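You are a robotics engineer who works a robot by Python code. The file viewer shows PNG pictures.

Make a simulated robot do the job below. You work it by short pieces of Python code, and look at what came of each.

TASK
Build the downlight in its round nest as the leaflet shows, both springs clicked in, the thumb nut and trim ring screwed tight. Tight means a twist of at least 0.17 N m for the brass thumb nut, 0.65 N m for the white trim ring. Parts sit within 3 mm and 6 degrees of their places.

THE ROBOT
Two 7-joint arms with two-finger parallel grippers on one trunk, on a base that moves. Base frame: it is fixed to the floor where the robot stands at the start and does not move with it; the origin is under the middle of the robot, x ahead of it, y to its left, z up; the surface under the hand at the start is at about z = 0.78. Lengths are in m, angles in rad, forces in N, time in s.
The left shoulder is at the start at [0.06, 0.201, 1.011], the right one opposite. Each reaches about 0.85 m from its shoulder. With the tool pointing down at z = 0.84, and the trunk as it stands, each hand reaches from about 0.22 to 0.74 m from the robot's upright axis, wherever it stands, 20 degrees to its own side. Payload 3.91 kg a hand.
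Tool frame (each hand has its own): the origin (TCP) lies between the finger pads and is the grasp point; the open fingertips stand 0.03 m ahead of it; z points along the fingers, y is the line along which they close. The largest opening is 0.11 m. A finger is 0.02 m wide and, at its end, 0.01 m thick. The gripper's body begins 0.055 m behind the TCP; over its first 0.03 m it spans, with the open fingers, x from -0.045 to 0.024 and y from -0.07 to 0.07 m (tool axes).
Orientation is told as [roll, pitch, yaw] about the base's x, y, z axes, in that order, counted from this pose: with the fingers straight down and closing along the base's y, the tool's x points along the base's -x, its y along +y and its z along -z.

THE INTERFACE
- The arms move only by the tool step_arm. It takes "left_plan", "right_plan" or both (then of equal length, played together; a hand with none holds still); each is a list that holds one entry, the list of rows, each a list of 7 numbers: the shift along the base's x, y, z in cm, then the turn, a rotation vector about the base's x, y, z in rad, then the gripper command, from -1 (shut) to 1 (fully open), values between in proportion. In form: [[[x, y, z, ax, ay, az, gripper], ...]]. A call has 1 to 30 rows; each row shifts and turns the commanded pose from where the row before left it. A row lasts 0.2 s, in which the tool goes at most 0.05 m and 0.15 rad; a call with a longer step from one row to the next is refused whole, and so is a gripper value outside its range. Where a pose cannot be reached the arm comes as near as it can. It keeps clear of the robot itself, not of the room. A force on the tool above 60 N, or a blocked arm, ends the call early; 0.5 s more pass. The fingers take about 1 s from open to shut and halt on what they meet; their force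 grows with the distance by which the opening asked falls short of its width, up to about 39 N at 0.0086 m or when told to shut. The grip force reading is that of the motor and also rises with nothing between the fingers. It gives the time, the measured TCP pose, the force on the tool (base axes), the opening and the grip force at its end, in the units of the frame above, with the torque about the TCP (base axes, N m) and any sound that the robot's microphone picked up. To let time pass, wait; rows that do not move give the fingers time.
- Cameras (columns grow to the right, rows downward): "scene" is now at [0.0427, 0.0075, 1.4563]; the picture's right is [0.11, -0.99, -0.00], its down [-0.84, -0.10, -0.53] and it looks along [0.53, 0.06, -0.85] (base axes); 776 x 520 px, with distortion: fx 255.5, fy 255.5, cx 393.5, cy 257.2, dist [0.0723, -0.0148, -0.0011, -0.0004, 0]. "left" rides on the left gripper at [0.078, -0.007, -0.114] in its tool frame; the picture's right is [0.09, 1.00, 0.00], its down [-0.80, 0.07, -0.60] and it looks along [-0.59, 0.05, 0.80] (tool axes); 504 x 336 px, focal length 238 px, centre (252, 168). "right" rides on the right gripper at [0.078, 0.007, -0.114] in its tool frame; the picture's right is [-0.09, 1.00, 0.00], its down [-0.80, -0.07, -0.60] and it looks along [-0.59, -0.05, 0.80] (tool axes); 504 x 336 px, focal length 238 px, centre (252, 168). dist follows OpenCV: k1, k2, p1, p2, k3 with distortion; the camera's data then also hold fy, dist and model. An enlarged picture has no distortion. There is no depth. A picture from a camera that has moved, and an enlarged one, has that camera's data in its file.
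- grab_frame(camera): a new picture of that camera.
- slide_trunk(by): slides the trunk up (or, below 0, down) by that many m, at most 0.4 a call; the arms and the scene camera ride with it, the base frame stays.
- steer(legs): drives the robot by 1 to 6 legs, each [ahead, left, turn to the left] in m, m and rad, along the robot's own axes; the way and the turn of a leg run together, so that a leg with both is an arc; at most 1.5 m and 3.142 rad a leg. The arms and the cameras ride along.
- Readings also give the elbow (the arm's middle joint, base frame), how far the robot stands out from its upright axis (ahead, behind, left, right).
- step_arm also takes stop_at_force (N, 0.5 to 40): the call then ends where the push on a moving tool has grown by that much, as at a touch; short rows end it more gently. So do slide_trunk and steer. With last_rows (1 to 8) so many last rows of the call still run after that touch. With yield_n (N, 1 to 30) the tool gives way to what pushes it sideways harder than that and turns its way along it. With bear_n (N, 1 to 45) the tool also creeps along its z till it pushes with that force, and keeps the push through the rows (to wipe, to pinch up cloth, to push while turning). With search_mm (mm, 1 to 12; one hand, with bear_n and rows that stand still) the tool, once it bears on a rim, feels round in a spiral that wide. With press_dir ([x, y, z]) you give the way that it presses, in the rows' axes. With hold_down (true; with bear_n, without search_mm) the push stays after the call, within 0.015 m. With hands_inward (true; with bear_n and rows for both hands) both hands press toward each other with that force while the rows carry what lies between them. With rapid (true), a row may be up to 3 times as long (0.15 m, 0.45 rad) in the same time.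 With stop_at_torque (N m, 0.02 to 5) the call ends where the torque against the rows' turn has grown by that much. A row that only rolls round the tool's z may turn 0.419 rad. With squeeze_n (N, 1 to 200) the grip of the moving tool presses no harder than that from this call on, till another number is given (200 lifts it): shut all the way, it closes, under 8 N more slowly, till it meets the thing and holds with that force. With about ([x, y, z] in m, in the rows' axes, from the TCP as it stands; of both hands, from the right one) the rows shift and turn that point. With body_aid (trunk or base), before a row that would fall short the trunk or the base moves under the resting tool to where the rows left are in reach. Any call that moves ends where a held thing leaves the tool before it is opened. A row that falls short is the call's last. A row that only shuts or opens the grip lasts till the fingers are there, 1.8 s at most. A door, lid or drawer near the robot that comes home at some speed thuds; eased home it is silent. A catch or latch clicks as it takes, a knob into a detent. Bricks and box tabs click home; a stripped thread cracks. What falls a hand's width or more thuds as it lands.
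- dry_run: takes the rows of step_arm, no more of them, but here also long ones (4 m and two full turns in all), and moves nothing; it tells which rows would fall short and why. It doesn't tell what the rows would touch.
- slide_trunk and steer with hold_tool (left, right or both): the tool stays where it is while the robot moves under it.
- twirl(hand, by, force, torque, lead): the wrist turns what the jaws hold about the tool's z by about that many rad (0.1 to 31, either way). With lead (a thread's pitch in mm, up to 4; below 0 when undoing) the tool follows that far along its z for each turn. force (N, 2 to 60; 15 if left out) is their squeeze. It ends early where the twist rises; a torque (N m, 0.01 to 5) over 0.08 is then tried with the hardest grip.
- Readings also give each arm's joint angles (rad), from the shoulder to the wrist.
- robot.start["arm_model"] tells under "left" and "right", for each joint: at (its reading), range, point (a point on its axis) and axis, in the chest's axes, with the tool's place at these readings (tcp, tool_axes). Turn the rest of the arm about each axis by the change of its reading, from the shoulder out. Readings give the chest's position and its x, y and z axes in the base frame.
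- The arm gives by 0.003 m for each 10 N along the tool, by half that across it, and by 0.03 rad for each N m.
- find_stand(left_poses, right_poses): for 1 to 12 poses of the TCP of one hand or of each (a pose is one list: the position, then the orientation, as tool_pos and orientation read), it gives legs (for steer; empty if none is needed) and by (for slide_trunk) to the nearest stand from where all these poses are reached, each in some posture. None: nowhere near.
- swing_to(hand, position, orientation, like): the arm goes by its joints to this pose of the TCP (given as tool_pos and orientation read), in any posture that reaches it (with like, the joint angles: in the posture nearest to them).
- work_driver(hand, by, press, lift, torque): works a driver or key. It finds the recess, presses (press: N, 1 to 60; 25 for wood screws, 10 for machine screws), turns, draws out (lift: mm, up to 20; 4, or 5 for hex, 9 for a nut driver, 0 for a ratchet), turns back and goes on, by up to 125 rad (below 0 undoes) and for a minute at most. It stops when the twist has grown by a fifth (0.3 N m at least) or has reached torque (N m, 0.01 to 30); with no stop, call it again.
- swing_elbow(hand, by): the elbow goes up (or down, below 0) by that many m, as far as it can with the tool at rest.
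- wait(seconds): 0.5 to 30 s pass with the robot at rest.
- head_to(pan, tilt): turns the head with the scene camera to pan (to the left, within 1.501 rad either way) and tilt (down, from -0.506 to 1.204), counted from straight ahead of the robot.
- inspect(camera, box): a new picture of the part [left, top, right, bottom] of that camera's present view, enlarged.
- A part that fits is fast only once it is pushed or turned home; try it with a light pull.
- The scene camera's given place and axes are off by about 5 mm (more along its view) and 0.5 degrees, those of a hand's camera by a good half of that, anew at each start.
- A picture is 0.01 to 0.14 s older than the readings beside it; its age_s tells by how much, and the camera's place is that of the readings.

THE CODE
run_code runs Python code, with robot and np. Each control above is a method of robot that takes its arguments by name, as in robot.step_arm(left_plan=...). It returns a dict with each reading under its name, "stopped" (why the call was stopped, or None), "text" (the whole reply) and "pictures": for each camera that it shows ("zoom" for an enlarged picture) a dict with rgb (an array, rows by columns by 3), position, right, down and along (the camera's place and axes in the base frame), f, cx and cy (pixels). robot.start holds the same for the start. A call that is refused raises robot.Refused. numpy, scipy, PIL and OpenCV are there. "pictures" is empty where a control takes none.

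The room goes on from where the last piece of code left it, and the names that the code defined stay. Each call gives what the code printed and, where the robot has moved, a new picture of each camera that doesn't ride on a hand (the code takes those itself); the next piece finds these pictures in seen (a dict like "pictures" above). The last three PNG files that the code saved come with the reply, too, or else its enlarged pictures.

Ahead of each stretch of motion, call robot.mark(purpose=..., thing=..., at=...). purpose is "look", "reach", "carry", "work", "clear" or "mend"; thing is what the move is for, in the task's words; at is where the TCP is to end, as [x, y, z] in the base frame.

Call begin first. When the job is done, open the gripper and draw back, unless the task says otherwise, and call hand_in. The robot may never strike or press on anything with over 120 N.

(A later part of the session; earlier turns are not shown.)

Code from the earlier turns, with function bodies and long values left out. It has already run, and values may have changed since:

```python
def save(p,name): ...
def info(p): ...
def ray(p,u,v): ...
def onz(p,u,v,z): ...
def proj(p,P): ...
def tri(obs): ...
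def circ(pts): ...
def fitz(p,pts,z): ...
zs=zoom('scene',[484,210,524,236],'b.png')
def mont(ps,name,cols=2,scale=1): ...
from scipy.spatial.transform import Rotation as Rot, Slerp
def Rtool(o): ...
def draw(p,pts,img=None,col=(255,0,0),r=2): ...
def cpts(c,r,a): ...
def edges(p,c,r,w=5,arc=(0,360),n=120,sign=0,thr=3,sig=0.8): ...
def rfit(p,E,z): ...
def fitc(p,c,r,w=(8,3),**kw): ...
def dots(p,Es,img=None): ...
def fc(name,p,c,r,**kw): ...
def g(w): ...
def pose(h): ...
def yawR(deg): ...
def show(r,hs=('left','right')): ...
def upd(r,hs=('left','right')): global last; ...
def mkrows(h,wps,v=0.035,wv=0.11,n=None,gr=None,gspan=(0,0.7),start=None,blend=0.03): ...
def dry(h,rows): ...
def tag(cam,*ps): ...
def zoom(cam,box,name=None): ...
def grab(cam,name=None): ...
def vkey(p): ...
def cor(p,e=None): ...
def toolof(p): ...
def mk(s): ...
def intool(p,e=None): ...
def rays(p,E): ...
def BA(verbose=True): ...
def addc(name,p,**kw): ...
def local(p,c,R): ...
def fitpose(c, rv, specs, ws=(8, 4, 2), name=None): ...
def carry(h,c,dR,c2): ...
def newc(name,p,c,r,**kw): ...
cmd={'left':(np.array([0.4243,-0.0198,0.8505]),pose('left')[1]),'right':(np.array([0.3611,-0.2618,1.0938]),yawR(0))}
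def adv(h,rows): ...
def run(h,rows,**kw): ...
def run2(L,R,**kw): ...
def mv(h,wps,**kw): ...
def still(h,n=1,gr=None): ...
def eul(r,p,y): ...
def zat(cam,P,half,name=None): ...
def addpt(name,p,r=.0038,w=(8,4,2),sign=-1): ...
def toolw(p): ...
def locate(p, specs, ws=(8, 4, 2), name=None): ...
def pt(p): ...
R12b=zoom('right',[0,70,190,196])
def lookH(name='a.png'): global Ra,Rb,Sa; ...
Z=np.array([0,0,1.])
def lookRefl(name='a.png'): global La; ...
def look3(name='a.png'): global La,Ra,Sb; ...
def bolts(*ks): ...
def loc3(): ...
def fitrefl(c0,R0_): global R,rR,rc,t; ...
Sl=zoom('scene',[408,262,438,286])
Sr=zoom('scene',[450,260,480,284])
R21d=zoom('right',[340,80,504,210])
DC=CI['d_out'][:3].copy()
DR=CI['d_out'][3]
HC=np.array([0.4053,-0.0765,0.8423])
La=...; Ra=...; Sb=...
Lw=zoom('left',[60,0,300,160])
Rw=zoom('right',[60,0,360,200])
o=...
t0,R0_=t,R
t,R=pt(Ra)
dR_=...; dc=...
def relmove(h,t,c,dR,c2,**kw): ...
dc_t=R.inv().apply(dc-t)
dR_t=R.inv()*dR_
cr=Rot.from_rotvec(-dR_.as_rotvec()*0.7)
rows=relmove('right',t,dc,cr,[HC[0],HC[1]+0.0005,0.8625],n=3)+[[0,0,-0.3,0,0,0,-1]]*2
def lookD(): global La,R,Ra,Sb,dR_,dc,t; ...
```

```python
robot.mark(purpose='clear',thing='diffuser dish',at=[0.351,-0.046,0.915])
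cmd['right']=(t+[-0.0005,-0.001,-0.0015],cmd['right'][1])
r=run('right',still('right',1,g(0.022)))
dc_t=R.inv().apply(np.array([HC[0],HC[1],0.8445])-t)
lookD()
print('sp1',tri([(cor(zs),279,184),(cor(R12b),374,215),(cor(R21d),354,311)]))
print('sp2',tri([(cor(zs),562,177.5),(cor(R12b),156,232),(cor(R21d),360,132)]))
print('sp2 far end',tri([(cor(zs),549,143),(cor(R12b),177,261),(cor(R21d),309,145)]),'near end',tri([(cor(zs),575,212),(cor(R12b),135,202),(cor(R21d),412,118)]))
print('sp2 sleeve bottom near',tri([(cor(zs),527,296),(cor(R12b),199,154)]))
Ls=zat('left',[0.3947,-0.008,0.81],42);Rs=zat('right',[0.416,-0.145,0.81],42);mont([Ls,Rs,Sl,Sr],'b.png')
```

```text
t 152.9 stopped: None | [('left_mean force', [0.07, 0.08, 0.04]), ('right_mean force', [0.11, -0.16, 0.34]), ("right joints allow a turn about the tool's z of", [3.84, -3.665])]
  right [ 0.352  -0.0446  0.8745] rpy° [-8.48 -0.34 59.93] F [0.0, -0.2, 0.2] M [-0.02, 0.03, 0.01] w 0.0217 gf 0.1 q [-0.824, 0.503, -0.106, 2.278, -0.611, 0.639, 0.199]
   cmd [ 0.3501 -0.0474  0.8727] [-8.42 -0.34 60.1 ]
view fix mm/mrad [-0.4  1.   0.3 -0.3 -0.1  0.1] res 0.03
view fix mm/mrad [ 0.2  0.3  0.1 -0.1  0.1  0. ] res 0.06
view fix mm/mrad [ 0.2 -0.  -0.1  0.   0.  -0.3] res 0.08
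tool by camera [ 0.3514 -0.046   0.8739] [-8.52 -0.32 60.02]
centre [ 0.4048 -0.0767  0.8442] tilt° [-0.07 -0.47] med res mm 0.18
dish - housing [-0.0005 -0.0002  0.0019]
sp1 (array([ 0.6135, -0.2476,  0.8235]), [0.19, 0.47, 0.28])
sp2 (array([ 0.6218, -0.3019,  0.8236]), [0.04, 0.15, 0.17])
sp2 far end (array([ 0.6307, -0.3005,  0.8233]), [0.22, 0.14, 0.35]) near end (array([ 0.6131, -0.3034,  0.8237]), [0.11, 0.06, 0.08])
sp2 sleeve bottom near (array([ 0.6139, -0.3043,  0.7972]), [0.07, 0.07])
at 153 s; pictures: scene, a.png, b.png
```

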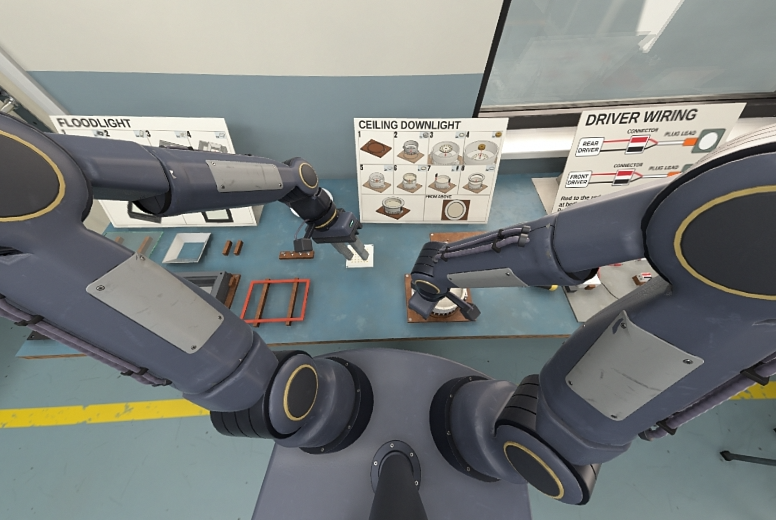

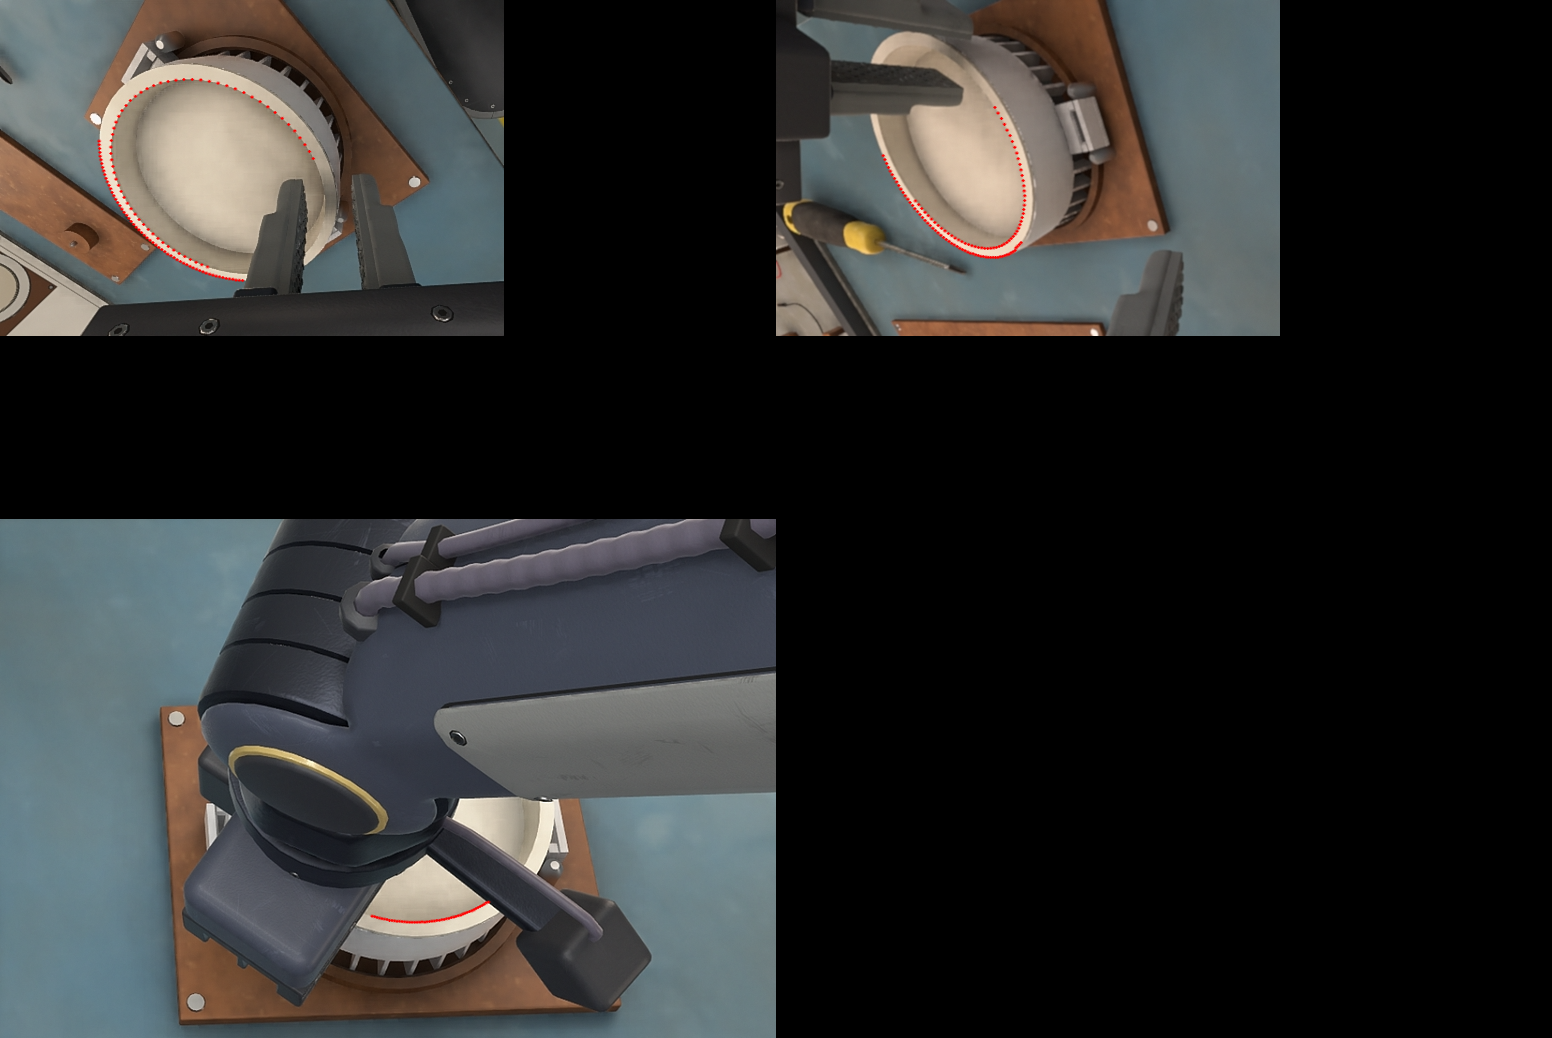

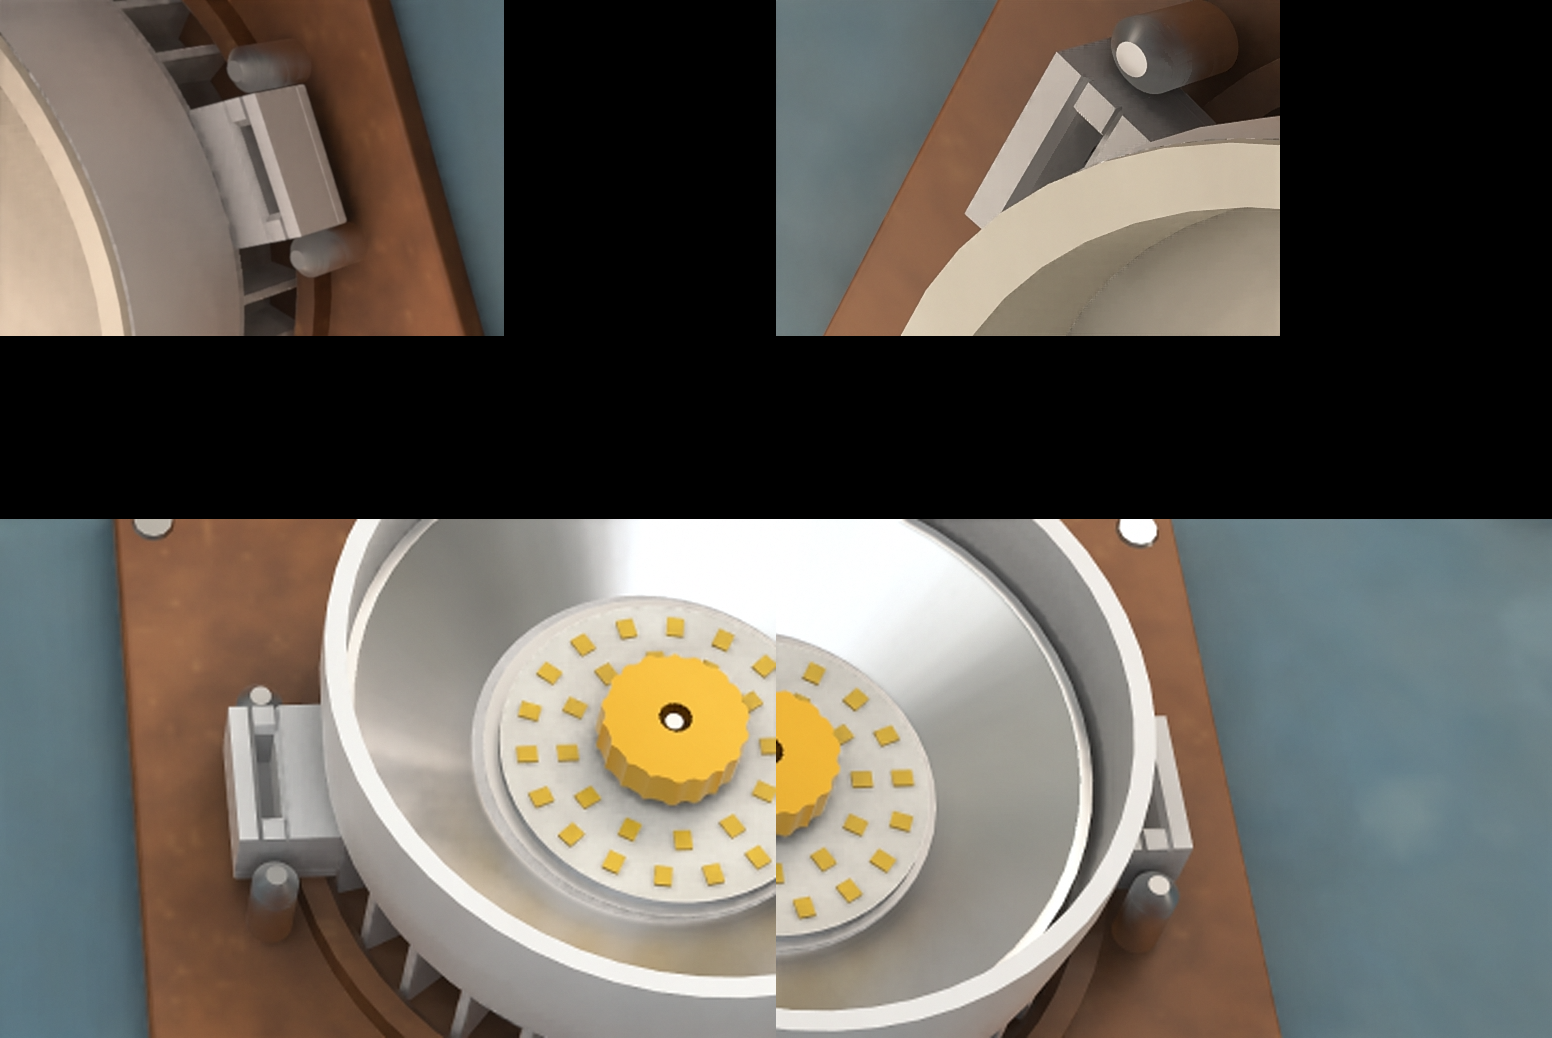

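```python
DT=np.array([0.4048,-0.0767,0.8442])
SP1=np.array([0.6135,-0.2476,0.8236]);SP2=np.array([0.6218,-0.3019,0.8236])
ex=yawR(8.8).apply([1,0,0]);ey=yawR(8.8).apply([0,1,0])
RS=yawR(98.8);GS=SP2-0.0045*ey+[0,0,0.012]
robot.mark(purpose='reach',thing='spring',at=list(map(float,GS)))
p0=cmd['right'][0]
rows=mv('right',[(p0+[-0.003,0.002,0.045],None),(GS+[0,0,0.075],RS),(GS+[0,0,0.03],None)],v=0.03,blend=0.02,gr=g(0.036),gspan=(0.2,0.6))
dry('right',rows)
r=run('right',rows)
Ra=zoom('right',[110,0,400,193]);Rb=zoom('right',[200,85,320,165]);Sb=zoom('scene',[385,245,495,325])
im=locate(Ra,bolts('tNR','tFR'),ws=(10,6,3,2));t,R=pt(Ra);print(t-GS)
mont([im,draw(cor(Rb),[SP2,SP2+.009*ex,SP2-.009*ex]),Sb],'a.png')
```

```text
every row is in reach
t 156.9 stopped: None | [("right joints allow a turn about the tool's z of", [5.411, -1.571])]
  right [ 0.6249 -0.3062  0.868 ] rpy° [-0.34 -0.23 98.72] F [0.5, 0.4, -0.6] M [0.05, 0.02, -0.02] w 0.0354 gf 0.0 q [0.148, 0.757, -0.01, 1.309, -0.386, 1.045, -1.688]
   cmd [ 0.6225 -0.3063  0.8656] [ 0.   0.  98.8]
view fix mm/mrad [-1.6 -0.6  0.2  0.1 -0.6  0.1] res 0.08
tool by camera [ 0.6244 -0.3074  0.8675] [-0.33 -0.34 98.72]
[ 0.0019 -0.0011  0.0319]
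at 157 s; pictures: scene, a.png
```

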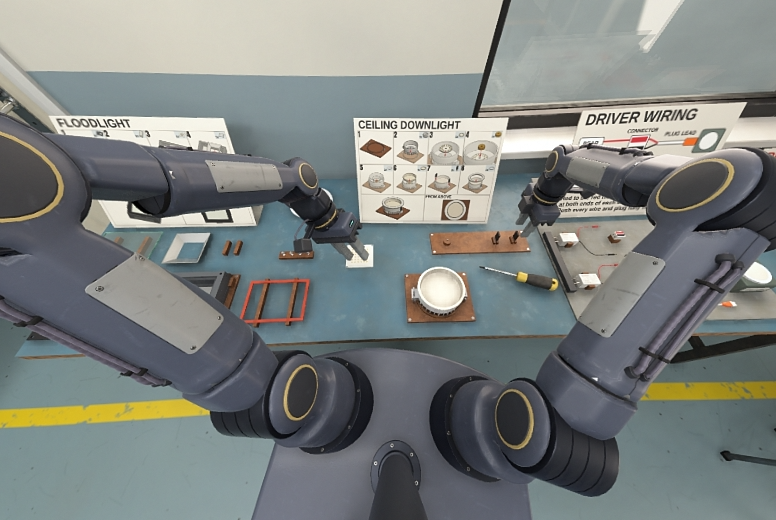

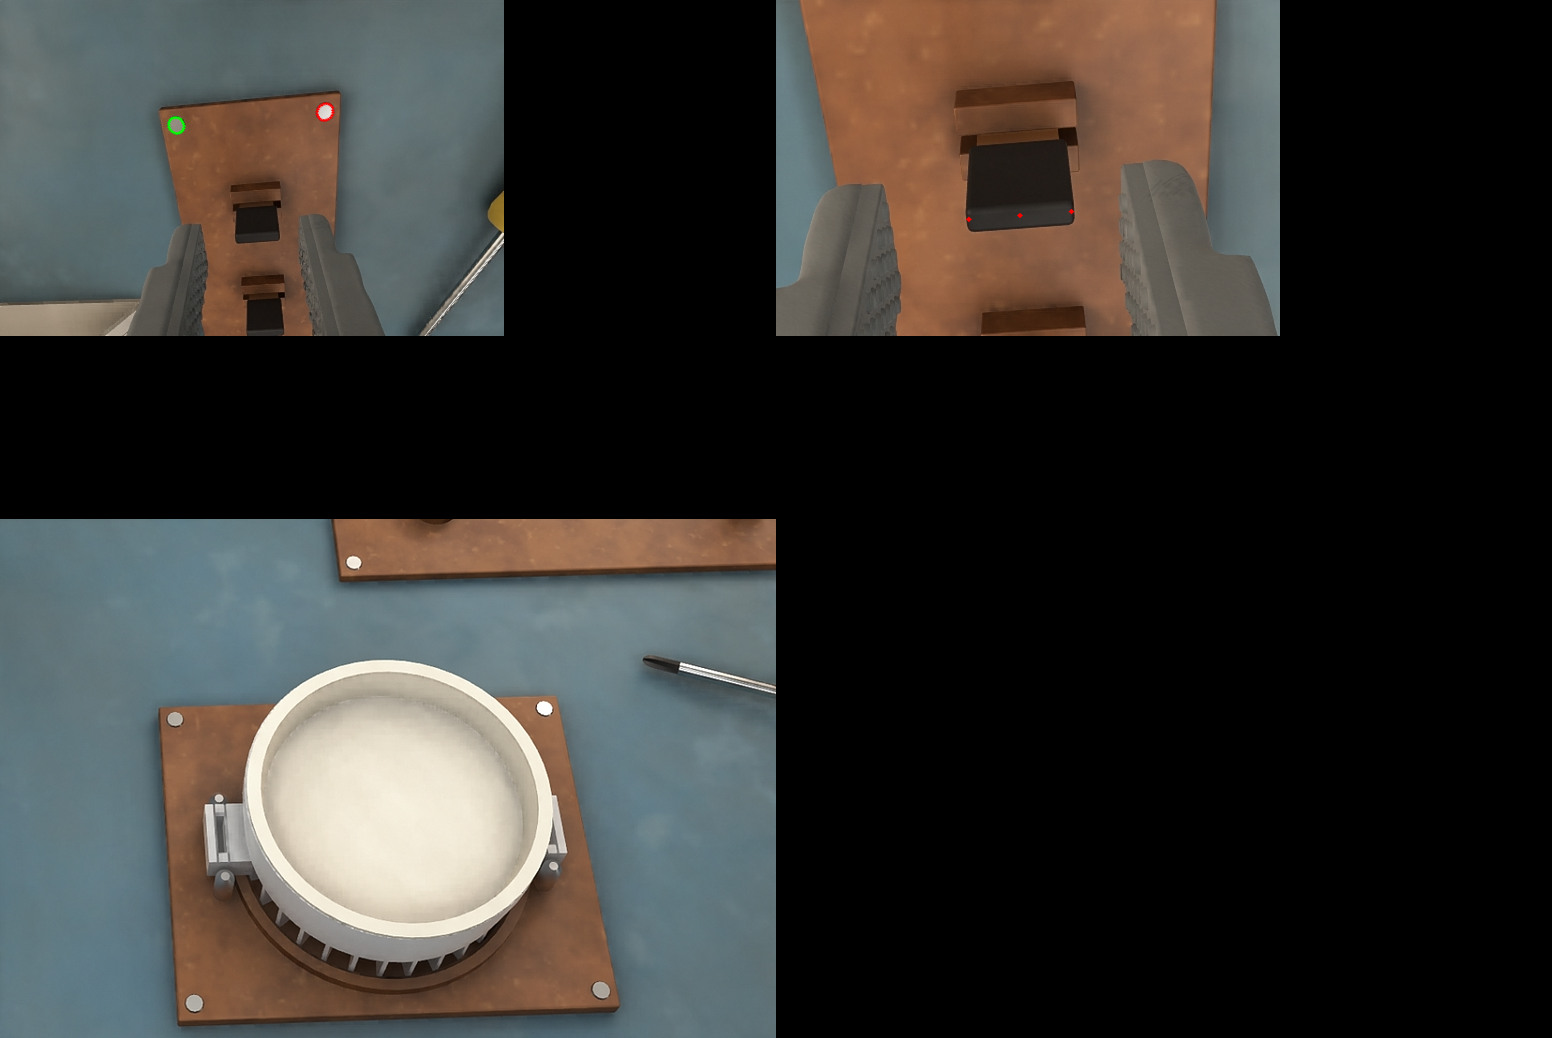

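```python
locate(Sb,bolts('nNL','nNR','nFL','nFR'),ws=(5,3,2))
c=fitc(cor(Sb),DT,.0548,sign=1,w=(4,2));print('dish',c[:2])
Sl=zat('scene',[0.3947,-0.008,0.81],22);Sr=zat('scene',[0.416,-0.145,0.81],22)
d=GS-t+np.array([0.0004,0,0])
r=run('right',mv('right',[(cmd['right'][0]+d,eul(0.2,0.2,98.8))],v=0.013))
Ra=zoom('right',[110,0,400,193]);im=locate(Ra,bolts('tNR','tFR'),ws=(10,6,3,2));t,R=pt(Ra);print(t-GS)
d=(GS-t)*100*0.7;d[2]=0
r=run('right',[[*d,0,0,0,g(0.026)]]+still('right',1,-1),squeeze_n=200)
Ra=zoom('right',[110,0,400,193]);im=locate(Ra,bolts('tNR','tFR'),ws=(10,6,3,2));t,R=pt(Ra);print(t-GS)
Rb=zoom('right',[200,105,320,185]);Rb_grip=Rb;t_grip,R_grip=t,R
mont([im,draw(cor(Rb),[SP2,SP2+.009*ex,SP2-.009*ex])],'a.png');mont([Sl,Sr],'b.png')
```

```text
view fix mm/mrad [ 0.3  0.   0.4 -0.  -0.1 -0.1] res 0.08
dish (array([ 0.4047, -0.0768,  0.8442]), np.float64(0.05492666932385369))
t 158.1 stopped: None | [("right joints allow a turn about the tool's z of", [5.411, -1.571])]
  right [ 0.621  -0.3046  0.8358] rpy° [ 0.34  0.17 98.66] F [-0.2, -0.8, -0.6] M [-0.03, -0.04, 0.0] w 0.0354 gf 0.1 q [0.154, 0.812, -0.023, 1.33, -0.403, 0.981, -1.669]
   cmd [ 0.621  -0.3053  0.8337] [ 0.2  0.2 98.8]
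view fix mm/mrad [-1.5 -0.3  0.   0.1 -0.5  0.2] res 0.08
tool by camera [ 0.6227 -0.3051  0.8347] [ 0.3   0.17 98.72]
[ 0.0002  0.0012 -0.0009]
t 159.1 stopped: None | [("right joints allow a turn about the tool's z of", [5.411, -1.571])]
  right [ 0.6203 -0.305   0.8352] rpy° [-0.11  0.17 98.66] F [-0.2, 0.3, 0.2] M [0.01, -0.02, 0.03] w 0.0178 gf 39.3 q [0.157, 0.805, -0.023, 1.337, -0.405, 0.97, -1.67]
   cmd [ 0.6209 -0.3062  0.8337] [ 0.2  0.2 98.8]
view fix mm/mrad [-1.1 -0.4 -0.2  0.1 -0.3 -0.1] res 0.03
tool by camera [ 0.6223 -0.3064  0.8351] [-0.11  0.19 98.6 ]
[-0.0002 -0.0001 -0.0005]
at 159 s; pictures: scene, a.png, b.png
```

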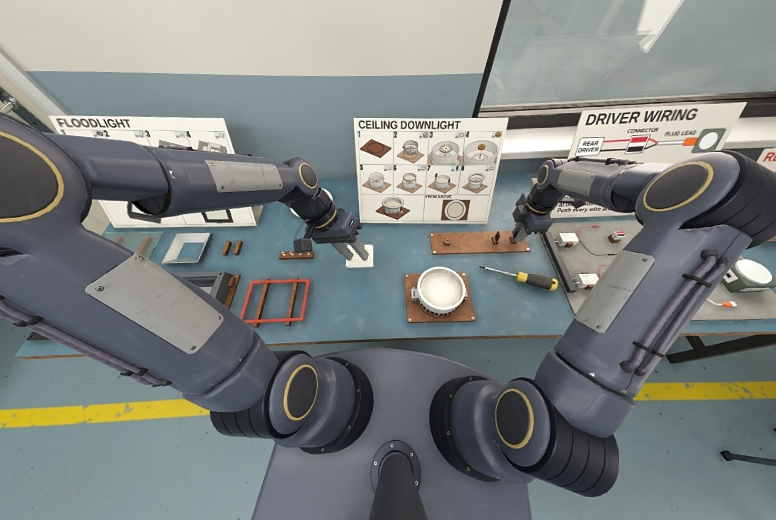

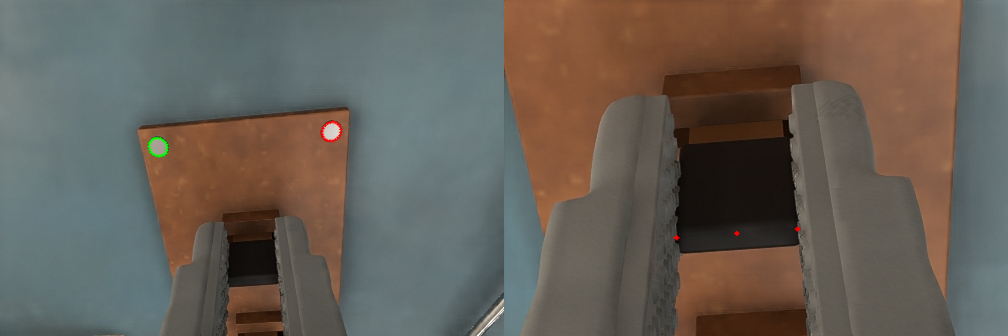

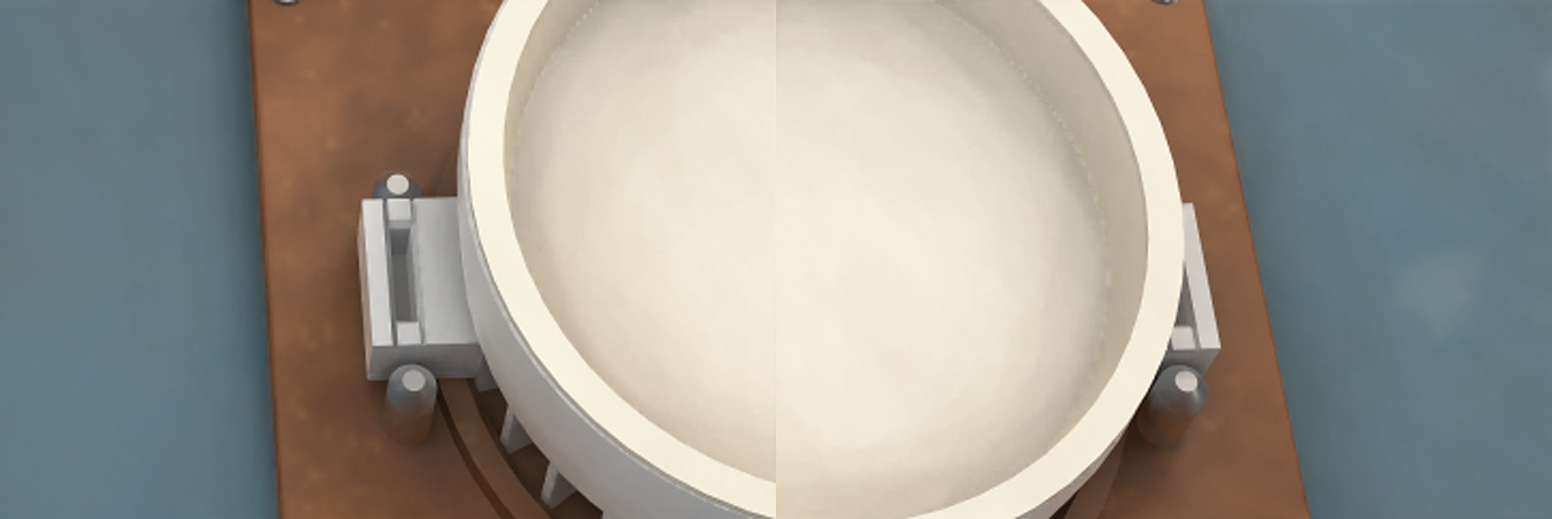

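```python
LF=tri([(cor(Sl),362,199),(cor(Ls),303,236)]);LN=tri([(cor(Sl),372,346),(cor(Ls),254,94)])
RF=tri([(cor(Sr),417,203),(cor(Rs),189,213)]);RN=tri([(cor(Sr),444,347),(cor(Rs),281,52)])
print(LF,LN,RF,RN)
ZL=np.mean([q[0][2] for q in(LF,LN,RF,RN)])
Q=[onz(cor(Sl),362,199,ZL),onz(cor(Sl),372,346,ZL),onz(cor(Sr),417,203,ZL),onz(cor(Sr),444,347,ZL)]
cen=np.mean(Q,0);d=(Q[0]+Q[1]-Q[2]-Q[3])/2;hy=d/np.linalg.norm(d);print('centre',cen,'yaw',np.degrees(np.arctan2(d[1],d[0]))-90,np.linalg.norm(d))
for p,u,v in((Sl,399,209.5),(Sl,408.5,334),(Sr,406,337)): q=onz(cor(p),u,v,ZL)-cen;print(q@hy,q@np.cross(hy,Z))
rs=(onz(cor(Sl),408.5,334,ZL)-onz(cor(Sr),406,337,ZL))@hy/2
SLR=cen-rs*hy;SLL=cen+rs*hy;print(rs,SLR,SLL)
tip_t=R.inv().apply(SP2-[0,0,0.0392]-t);print(tip_t)
T=SLR+[0,0,0.006]-0.0007*ey-RS.apply(tip_t);print(T)
robot.mark(purpose='carry',thing='spring',at=[T[0],T[1],0.85])
cmd['right']=(t+[-0.0004,0.0003,-0.0006],cmd['right'][1]);p0=cmd['right'][0]
rows=mv('right',[(p0+[0,0,0.04],None),(p0+[-0.02,0.005,0.055],None),(T-0.025*ey+[0,0,0.022],None),(T-0.002*ey+[0,0,0.01],None),(T,None)],v=0.02,blend=0.012)
dry('right',rows)
r=run('right',rows)
Ra=zoom('right',[60,0,440,253]);Rb=zoom('right',[200,85,320,165]);Sb=zat('scene',SLR+[0,0,.02],30)
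im=locate(Ra,bolts('nNR','nFR'),ws=(8,6,3,2));t,R=pt(Ra);q=t+R.apply(tip_t)-SLR;print('tip-slot along,across,z',q@ex*1e3,q@ey*1e3,q[2]*1e3)
mont([im,draw(cor(Rb),[SLR+.011*ex,SLR-.011*ex]+[t+R.apply(tip_t+[0,s*.007,0]) for s in(-1,1)],r=1.2),Sb],'a.png')
```

```text
(array([ 0.4074, -0.0013,  0.8071]), [0.02, 0.02]) (array([ 0.3813, -0.0052,  0.8077]), [0.23, 0.23]) (array([ 0.4275, -0.1474,  0.8101]), [0.09, 0.09]) (array([ 0.4021, -0.1511,  0.81  ]), [0.03, 0.03])
centre [ 0.4045 -0.0764  0.8087] yaw 8.466702703714759 0.1480747475786606
0.0679816720124286 0.011025829113806696
0.06797699460991585 -0.011180135391887025
-0.06806701124744562 -0.010985592662493746
0.06802200292868073 [ 0.4145 -0.1437  0.8087] [ 0.3945 -0.0091  0.8087]
[ 0.0047 -0.0001 -0.0507]
[ 0.4153 -0.149   0.8654]
every row is in reach
t 163.4 stopped: None | [("right joints allow a turn about the tool's z of", [5.585, -2.443])]
  right [ 0.4153 -0.146   0.8666] rpy° [ 0.17 -0.23 98.84] F [0.3, -1.0, 0.1] M [0.04, 0.02, 0.0] w 0.0178 gf 39.3 q [-0.232, 0.431, 0.003, 2.166, -0.536, 0.705, -1.047]
   cmd [ 0.4153 -0.149   0.8654] [ 0.2  0.2 98.8]
view fix mm/mrad [-1.3  0.8  0.7 -0.3 -0.1 -1. ] res 0.12
tool by camera [ 0.416  -0.1483  0.8657] [ 0.34 -0.3  98.7 ]
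tip-slot along,across,z 0.5677336264976889 0.15922037397238745 6.306165927551954
at 163 s; pictures: scene, a.png
```

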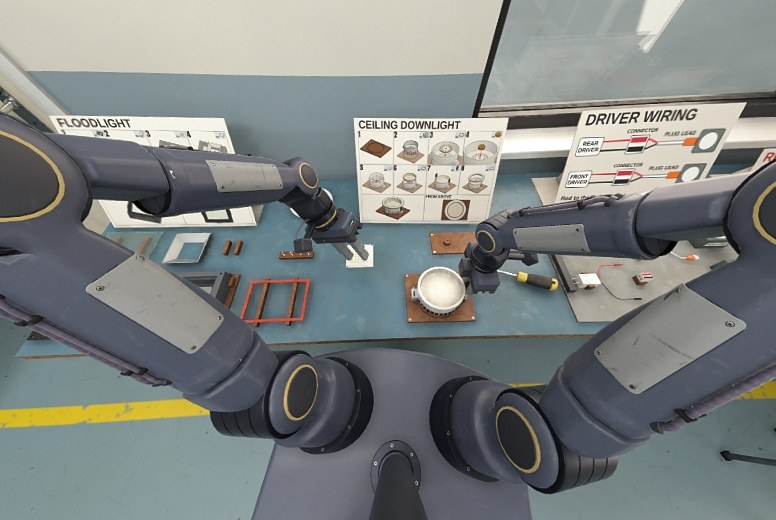

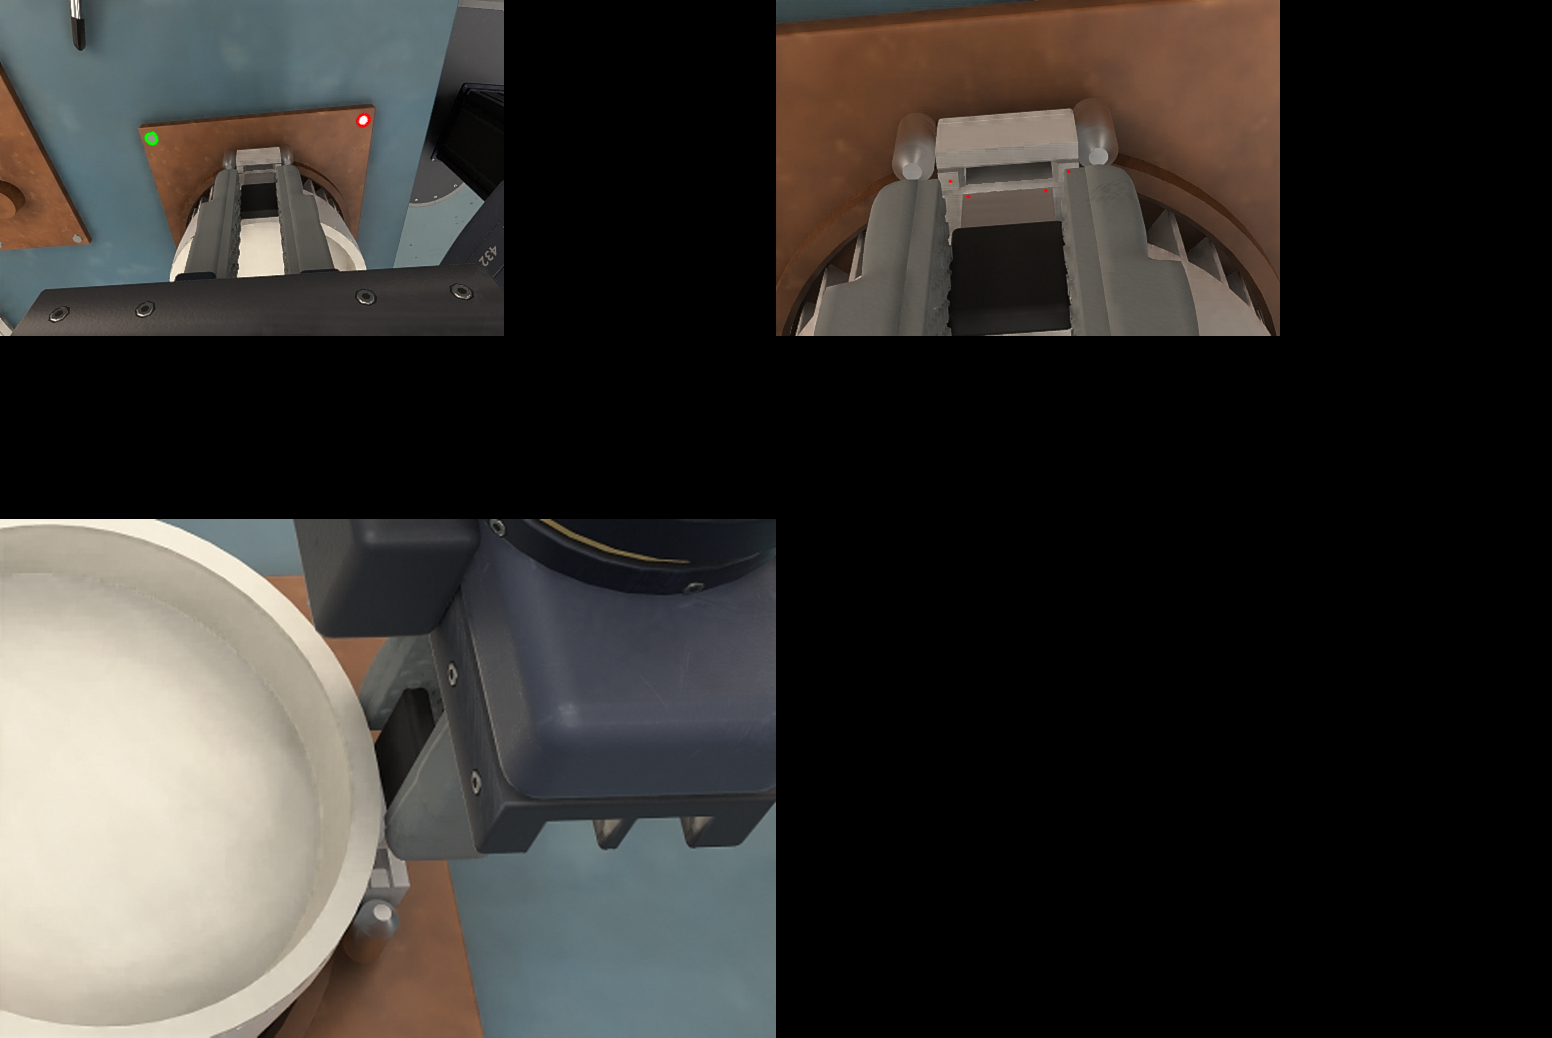

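```python
def lookS(SL,bl=('nNR','nFR')):
    global t,R,Ra,Rb,Sb
    Ra=zoom('right',[60,0,440,253]);Rb=zoom('right',[200,95,320,175]);Sb=zoom('scene',[385,245,495,325])
    im=locate(Ra,bolts(*bl),ws=(8,6,3,2));t,R=pt(Ra);q=t+R.apply(tip_t)-SL;print('tip-slot along,across,z',q@ex*1e3,q@ey*1e3,q[2]*1e3)
    mont([im,Rb,Sb,zat('left',HC-[0,0,.02],90)],'a.png')
def say(r): print([l for l in r['text'].split('\n') if not l.startswith(('left','right','chest','trunk','robot x','stands','head','t:'))])
robot.mark(purpose='work',thing='spring',at=[0.4155,-0.1484,0.847])
r=run('right',[[-0.03,-0.01,-0.3,0,0,0,-1]]+[[0,0,-0.2,0,0,0,-1]]*9,stop_at_force=6);say(r)
lookS(SLR)
```

```text
t 166.2 stopped: stopped in row 10 (right hand): the force on the tool changed by as much as was asked; the commanded pose now lies on the row's line, as far along as the tool got | [("right joints allow a turn about the tool's z of", [5.585, -2.269]), ('heard', 'snap'), ('stopped in row 10 (right hand)', "the force on the tool changed by as much as was asked; the commanded pose now lies on the row's line, as far along as the tool got")]
  right [ 0.4153 -0.1489  0.8474] rpy° [ 0.11 -0.11 98.72] F [0.9, -0.5, -0.3] M [-0.1, -0.09, -0.02] w 0.0178 gf 39.2 q [-0.264, 0.483, -0.054, 2.18, -0.553, 0.632, -1.035]
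   cmd [ 0.4153 -0.1489  0.8474] [ 0.11 -0.11 98.72]
['heard: snap', "stopped in row 10 (right hand): the force on the tool changed by as much as was asked; the commanded pose now lies on the row's line, as far along as the tool got"]
view fix mm/mrad [ 0.3 -0.1  0.8 -0.   0.1 -0.2] res 0.02
tool by camera [ 0.4156 -0.1488  0.847 ] [ 0.13 -0.05 98.66]
tip-slot along,across,z 0.24676965517118915 -0.4424025195402746 -12.449410643950444
at 166 s; pictures: scene, a.png
```

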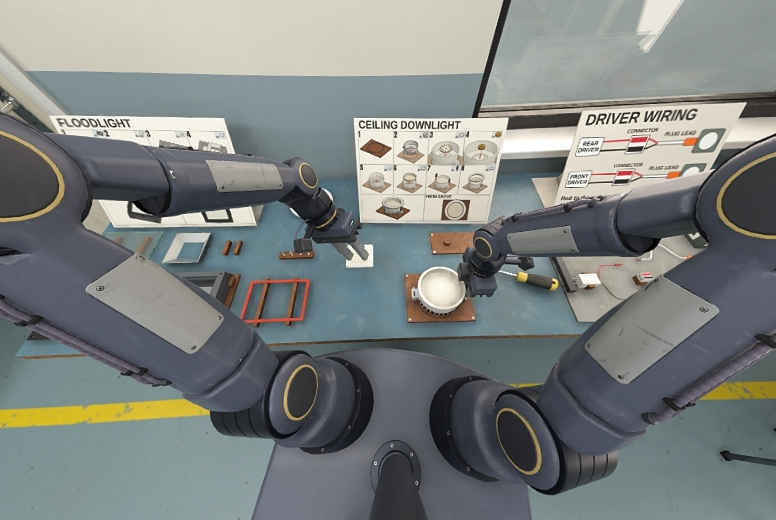

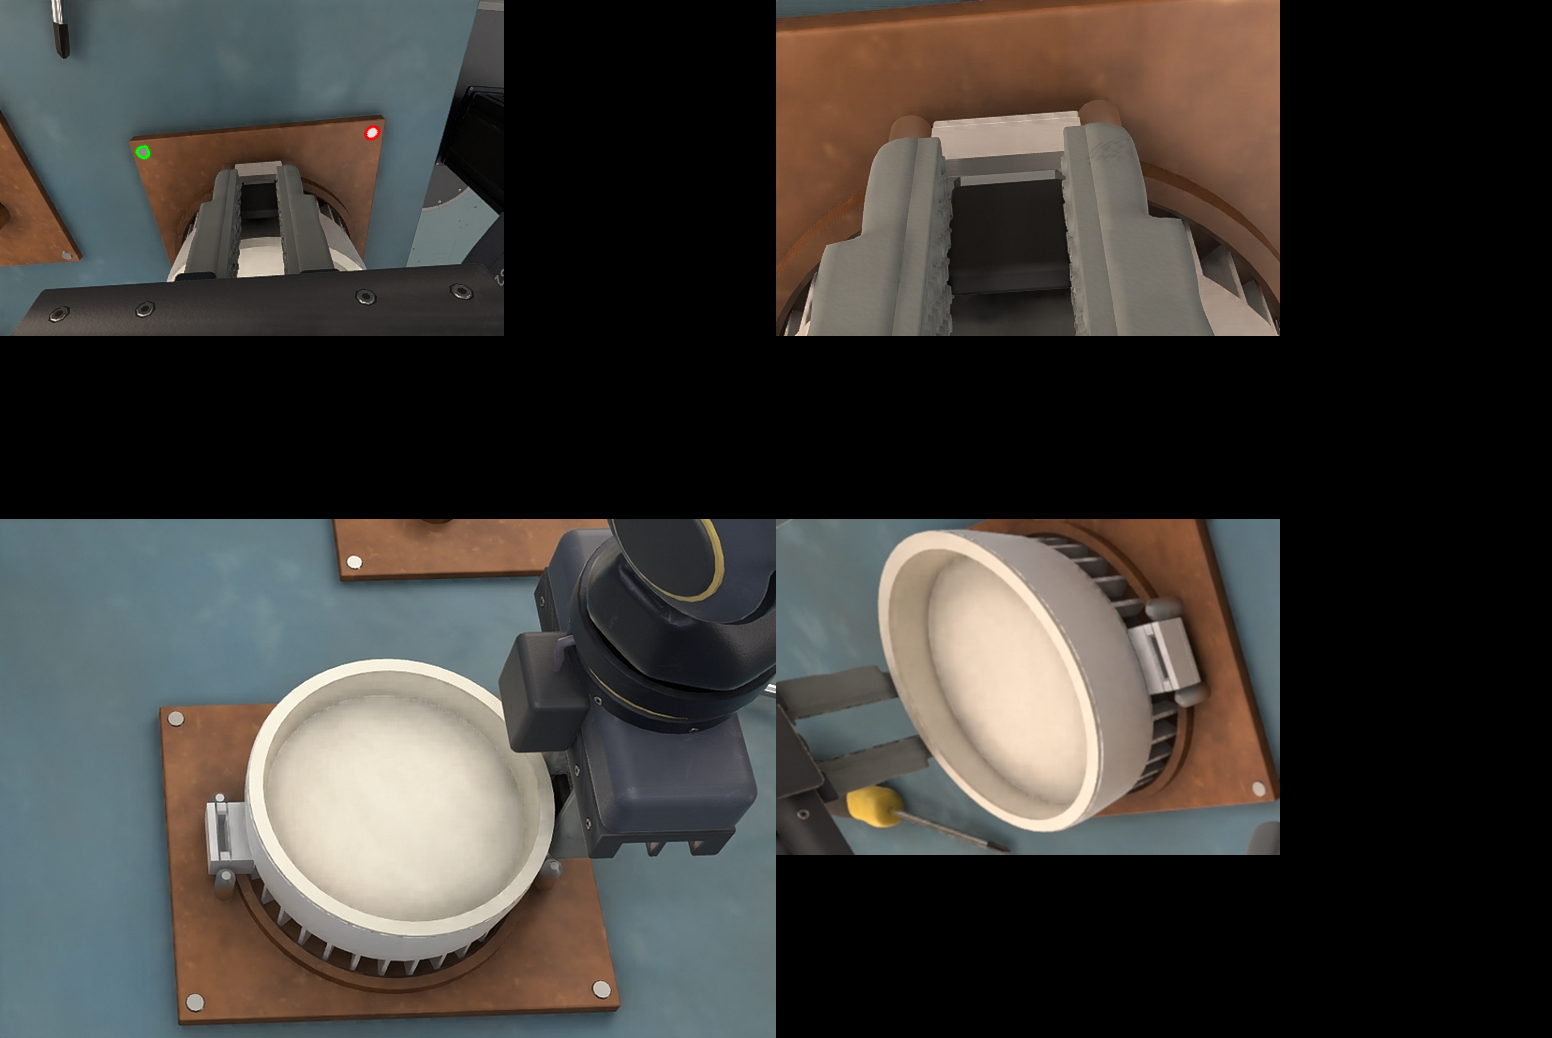

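```python
Rb0=Rb
r=run('right',[[0,0,0.1,0,0,0,-1]]*2+still('right',2),stop_at_force=4);say(r)
Rb1=zoom('right',[200,95,320,175]);lookS(SLR)
mont([Rb0,Rb1],'b.png',scale=1.5)
```

```text
t 167.1 stopped: None | [('left_mean force', [-0.32, -0.38, -0.08]), ('right_mean force', [0.77, 0.58, -1.61]), ("right joints allow a turn about the tool's z of", [5.585, -2.269])]
  right [ 0.415  -0.1482  0.8483] rpy° [ 0.23  0.   98.66] F [0.3, 0.0, -1.8] M [-0.11, -0.02, 0.01] w 0.0178 gf 38.3 q [-0.264, 0.48, -0.054, 2.178, -0.552, 0.635, -1.037]
   cmd [ 0.4153 -0.1489  0.8494] [ 0.11 -0.11 98.72]
[]
view fix mm/mrad [-0.   0.4  1.3 -0.2 -0.1  0.1] res 0.13
tool by camera [ 0.4155 -0.1489  0.8482] [ 0.11 -0.05 98.72]
tip-slot along,across,z 0.21354641555144965 -0.5936530260027831 -11.253996617518691
at 167 s; pictures: scene, a.png, b.png
```

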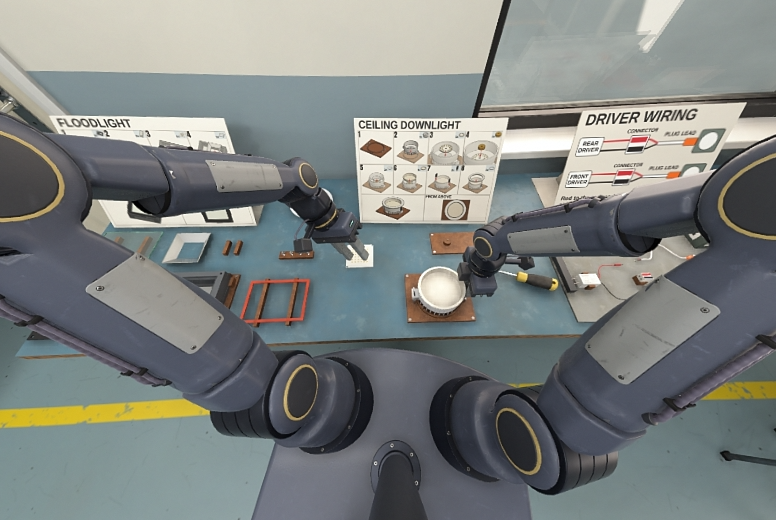

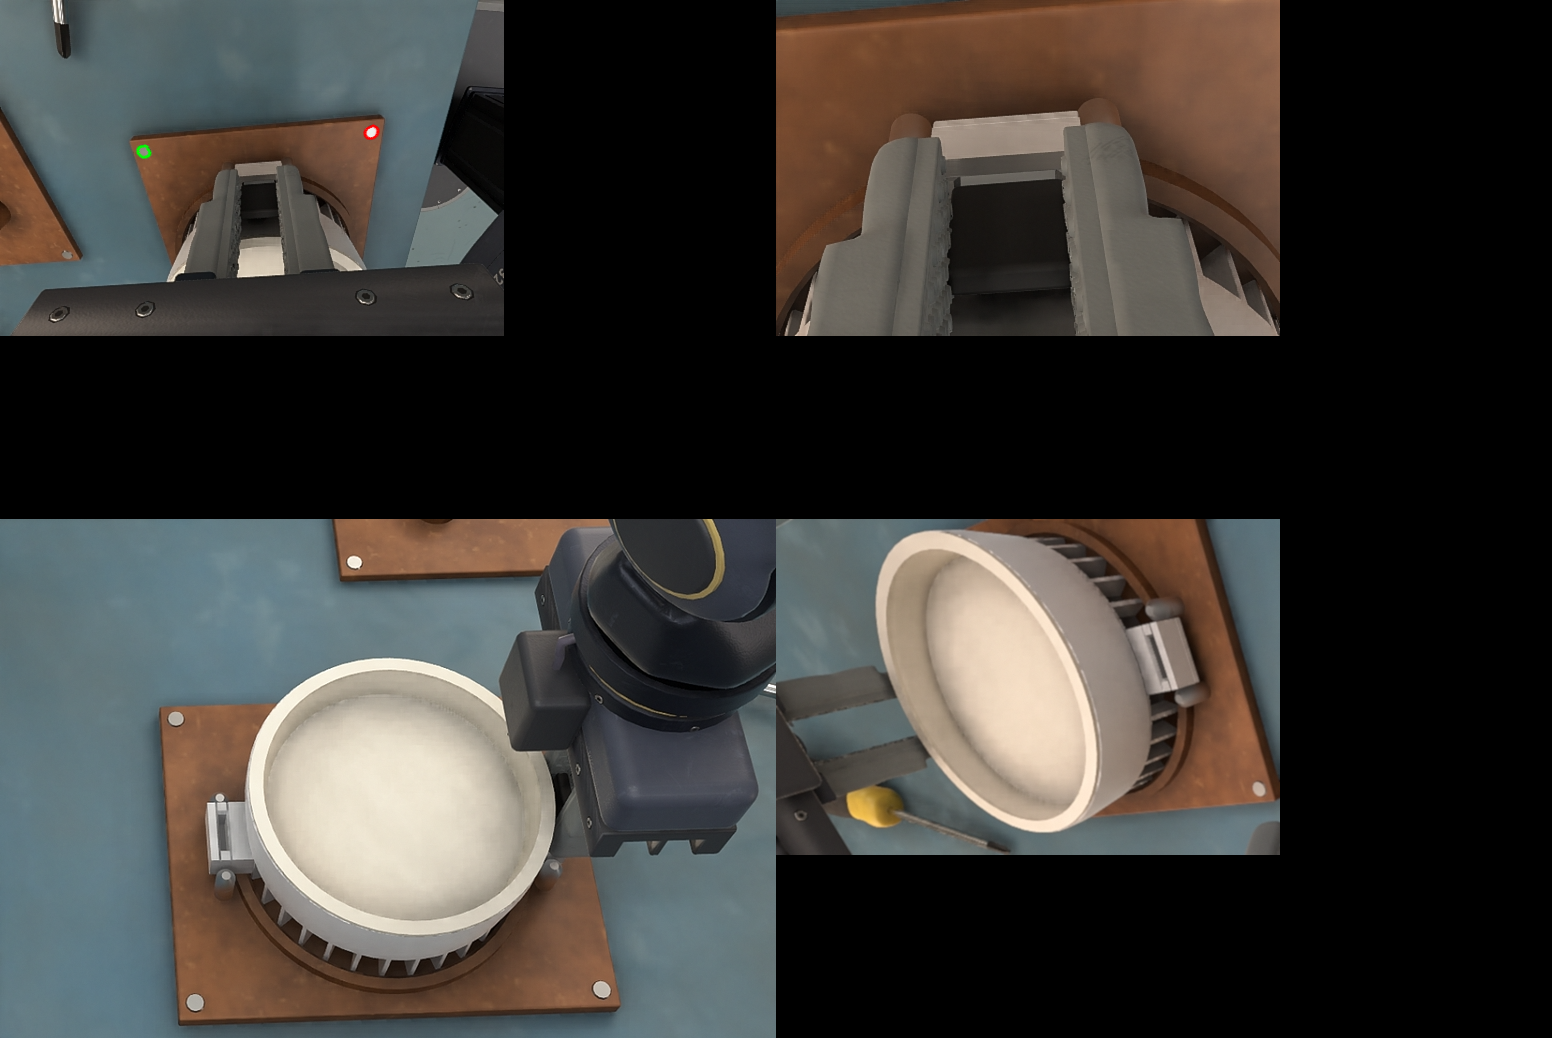

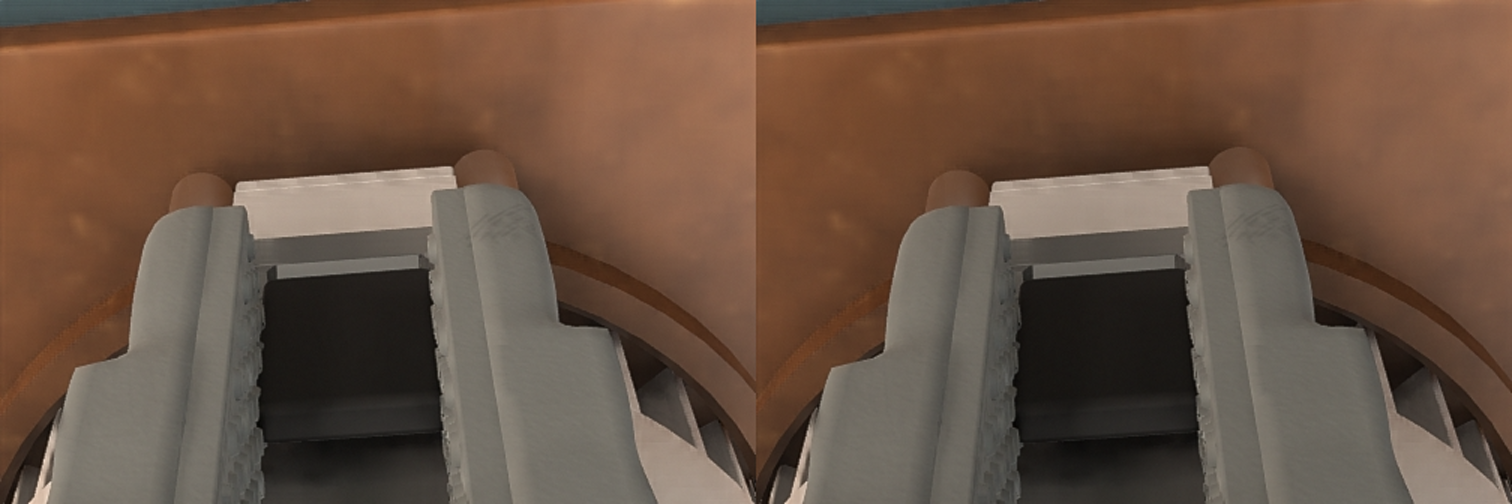

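```python
r=run('right',[[0,0,-0.2,0,0,0,-1]]+still('right',1,g(0.036)))
cmd['right']=(np.array([0.4152,-0.1492,0.8466]),eul(0.2,0.2,98.8));p0=cmd['right'][0]
GS=SP1+0.0045*ey+[0,0,0.0118]
robot.mark(purpose='reach',thing='spring',at=list(map(float,GS)))
rows=mv('right',[(p0-0.008*ey+[0,0,0.04],None),(GS+[0,0,0.05],None),(GS+[0,0,0.026],None)],v=0.024,blend=0.012)
r=run('right',rows)
Ra=zoom('right',[110,0,400,193]);Rb=zoom('right',[200,85,320,165]);Sb=zoom('scene',[385,245,495,325])
im=locate(Ra,bolts('tNR','tFR'),ws=(10,6,3,2));t,R=pt(Ra);print(t-GS)
Sl=zat('scene',[0.3947,-0.008,0.81],22);Ls=zat('left',[0.3947,-0.008,0.82],42)
mont([im,draw(cor(Rb),[SP1,SP1+.009*ex,SP1-.009*ex]),Sb,Sl],'a.png')
```

```text
t 168.2 stopped: None | [("right joints allow a turn about the tool's z of", [5.585, -2.269])]
  right [ 0.4149 -0.1478  0.848 ] rpy° [ 0.23  0.   98.66] F [0.3, -0.5, 0.3] M [0.01, 0.0, 0.01] w 0.0357 gf 0.1 q [-0.264, 0.483, -0.054, 2.18, -0.553, 0.634, -1.035]
   cmd [ 0.4153 -0.1489  0.8474] [ 0.11 -0.11 98.72]
t 171.4 stopped: None | [("right joints allow a turn about the tool's z of", [5.411, -1.745])]
  right [ 0.6133 -0.2419  0.8611] rpy° [ 0.23 -0.11 98.66] F [-0.3, -0.5, 0.2] M [-0.03, -0.01, -0.01] w 0.0357 gf 0.0 q [0.033, 0.764, -0.003, 1.407, -0.415, 1.0, -1.527]
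   cmd [ 0.6128 -0.2432  0.8614] [ 0.2  0.2 98.8]
numpy/_core/fromnumeric.py:3860: RuntimeWarning: Mean of empty slice.
  return _methods._mean(a, axis=axis, dtype=dtype,
numpy/_core/_methods.py:144: RuntimeWarning: invalid value encountered in scalar divide
  ret = ret.dtype.type(ret / rcount)
view fix mm/mrad [0. 0. 0. 0. 0. 0.] res nan
tool by camera [ 0.612  -0.2424  0.8608] [ 0.21  0.02 98.66]
[-0.0008  0.0008  0.0254]
at 171 s; pictures: scene, a.png
```

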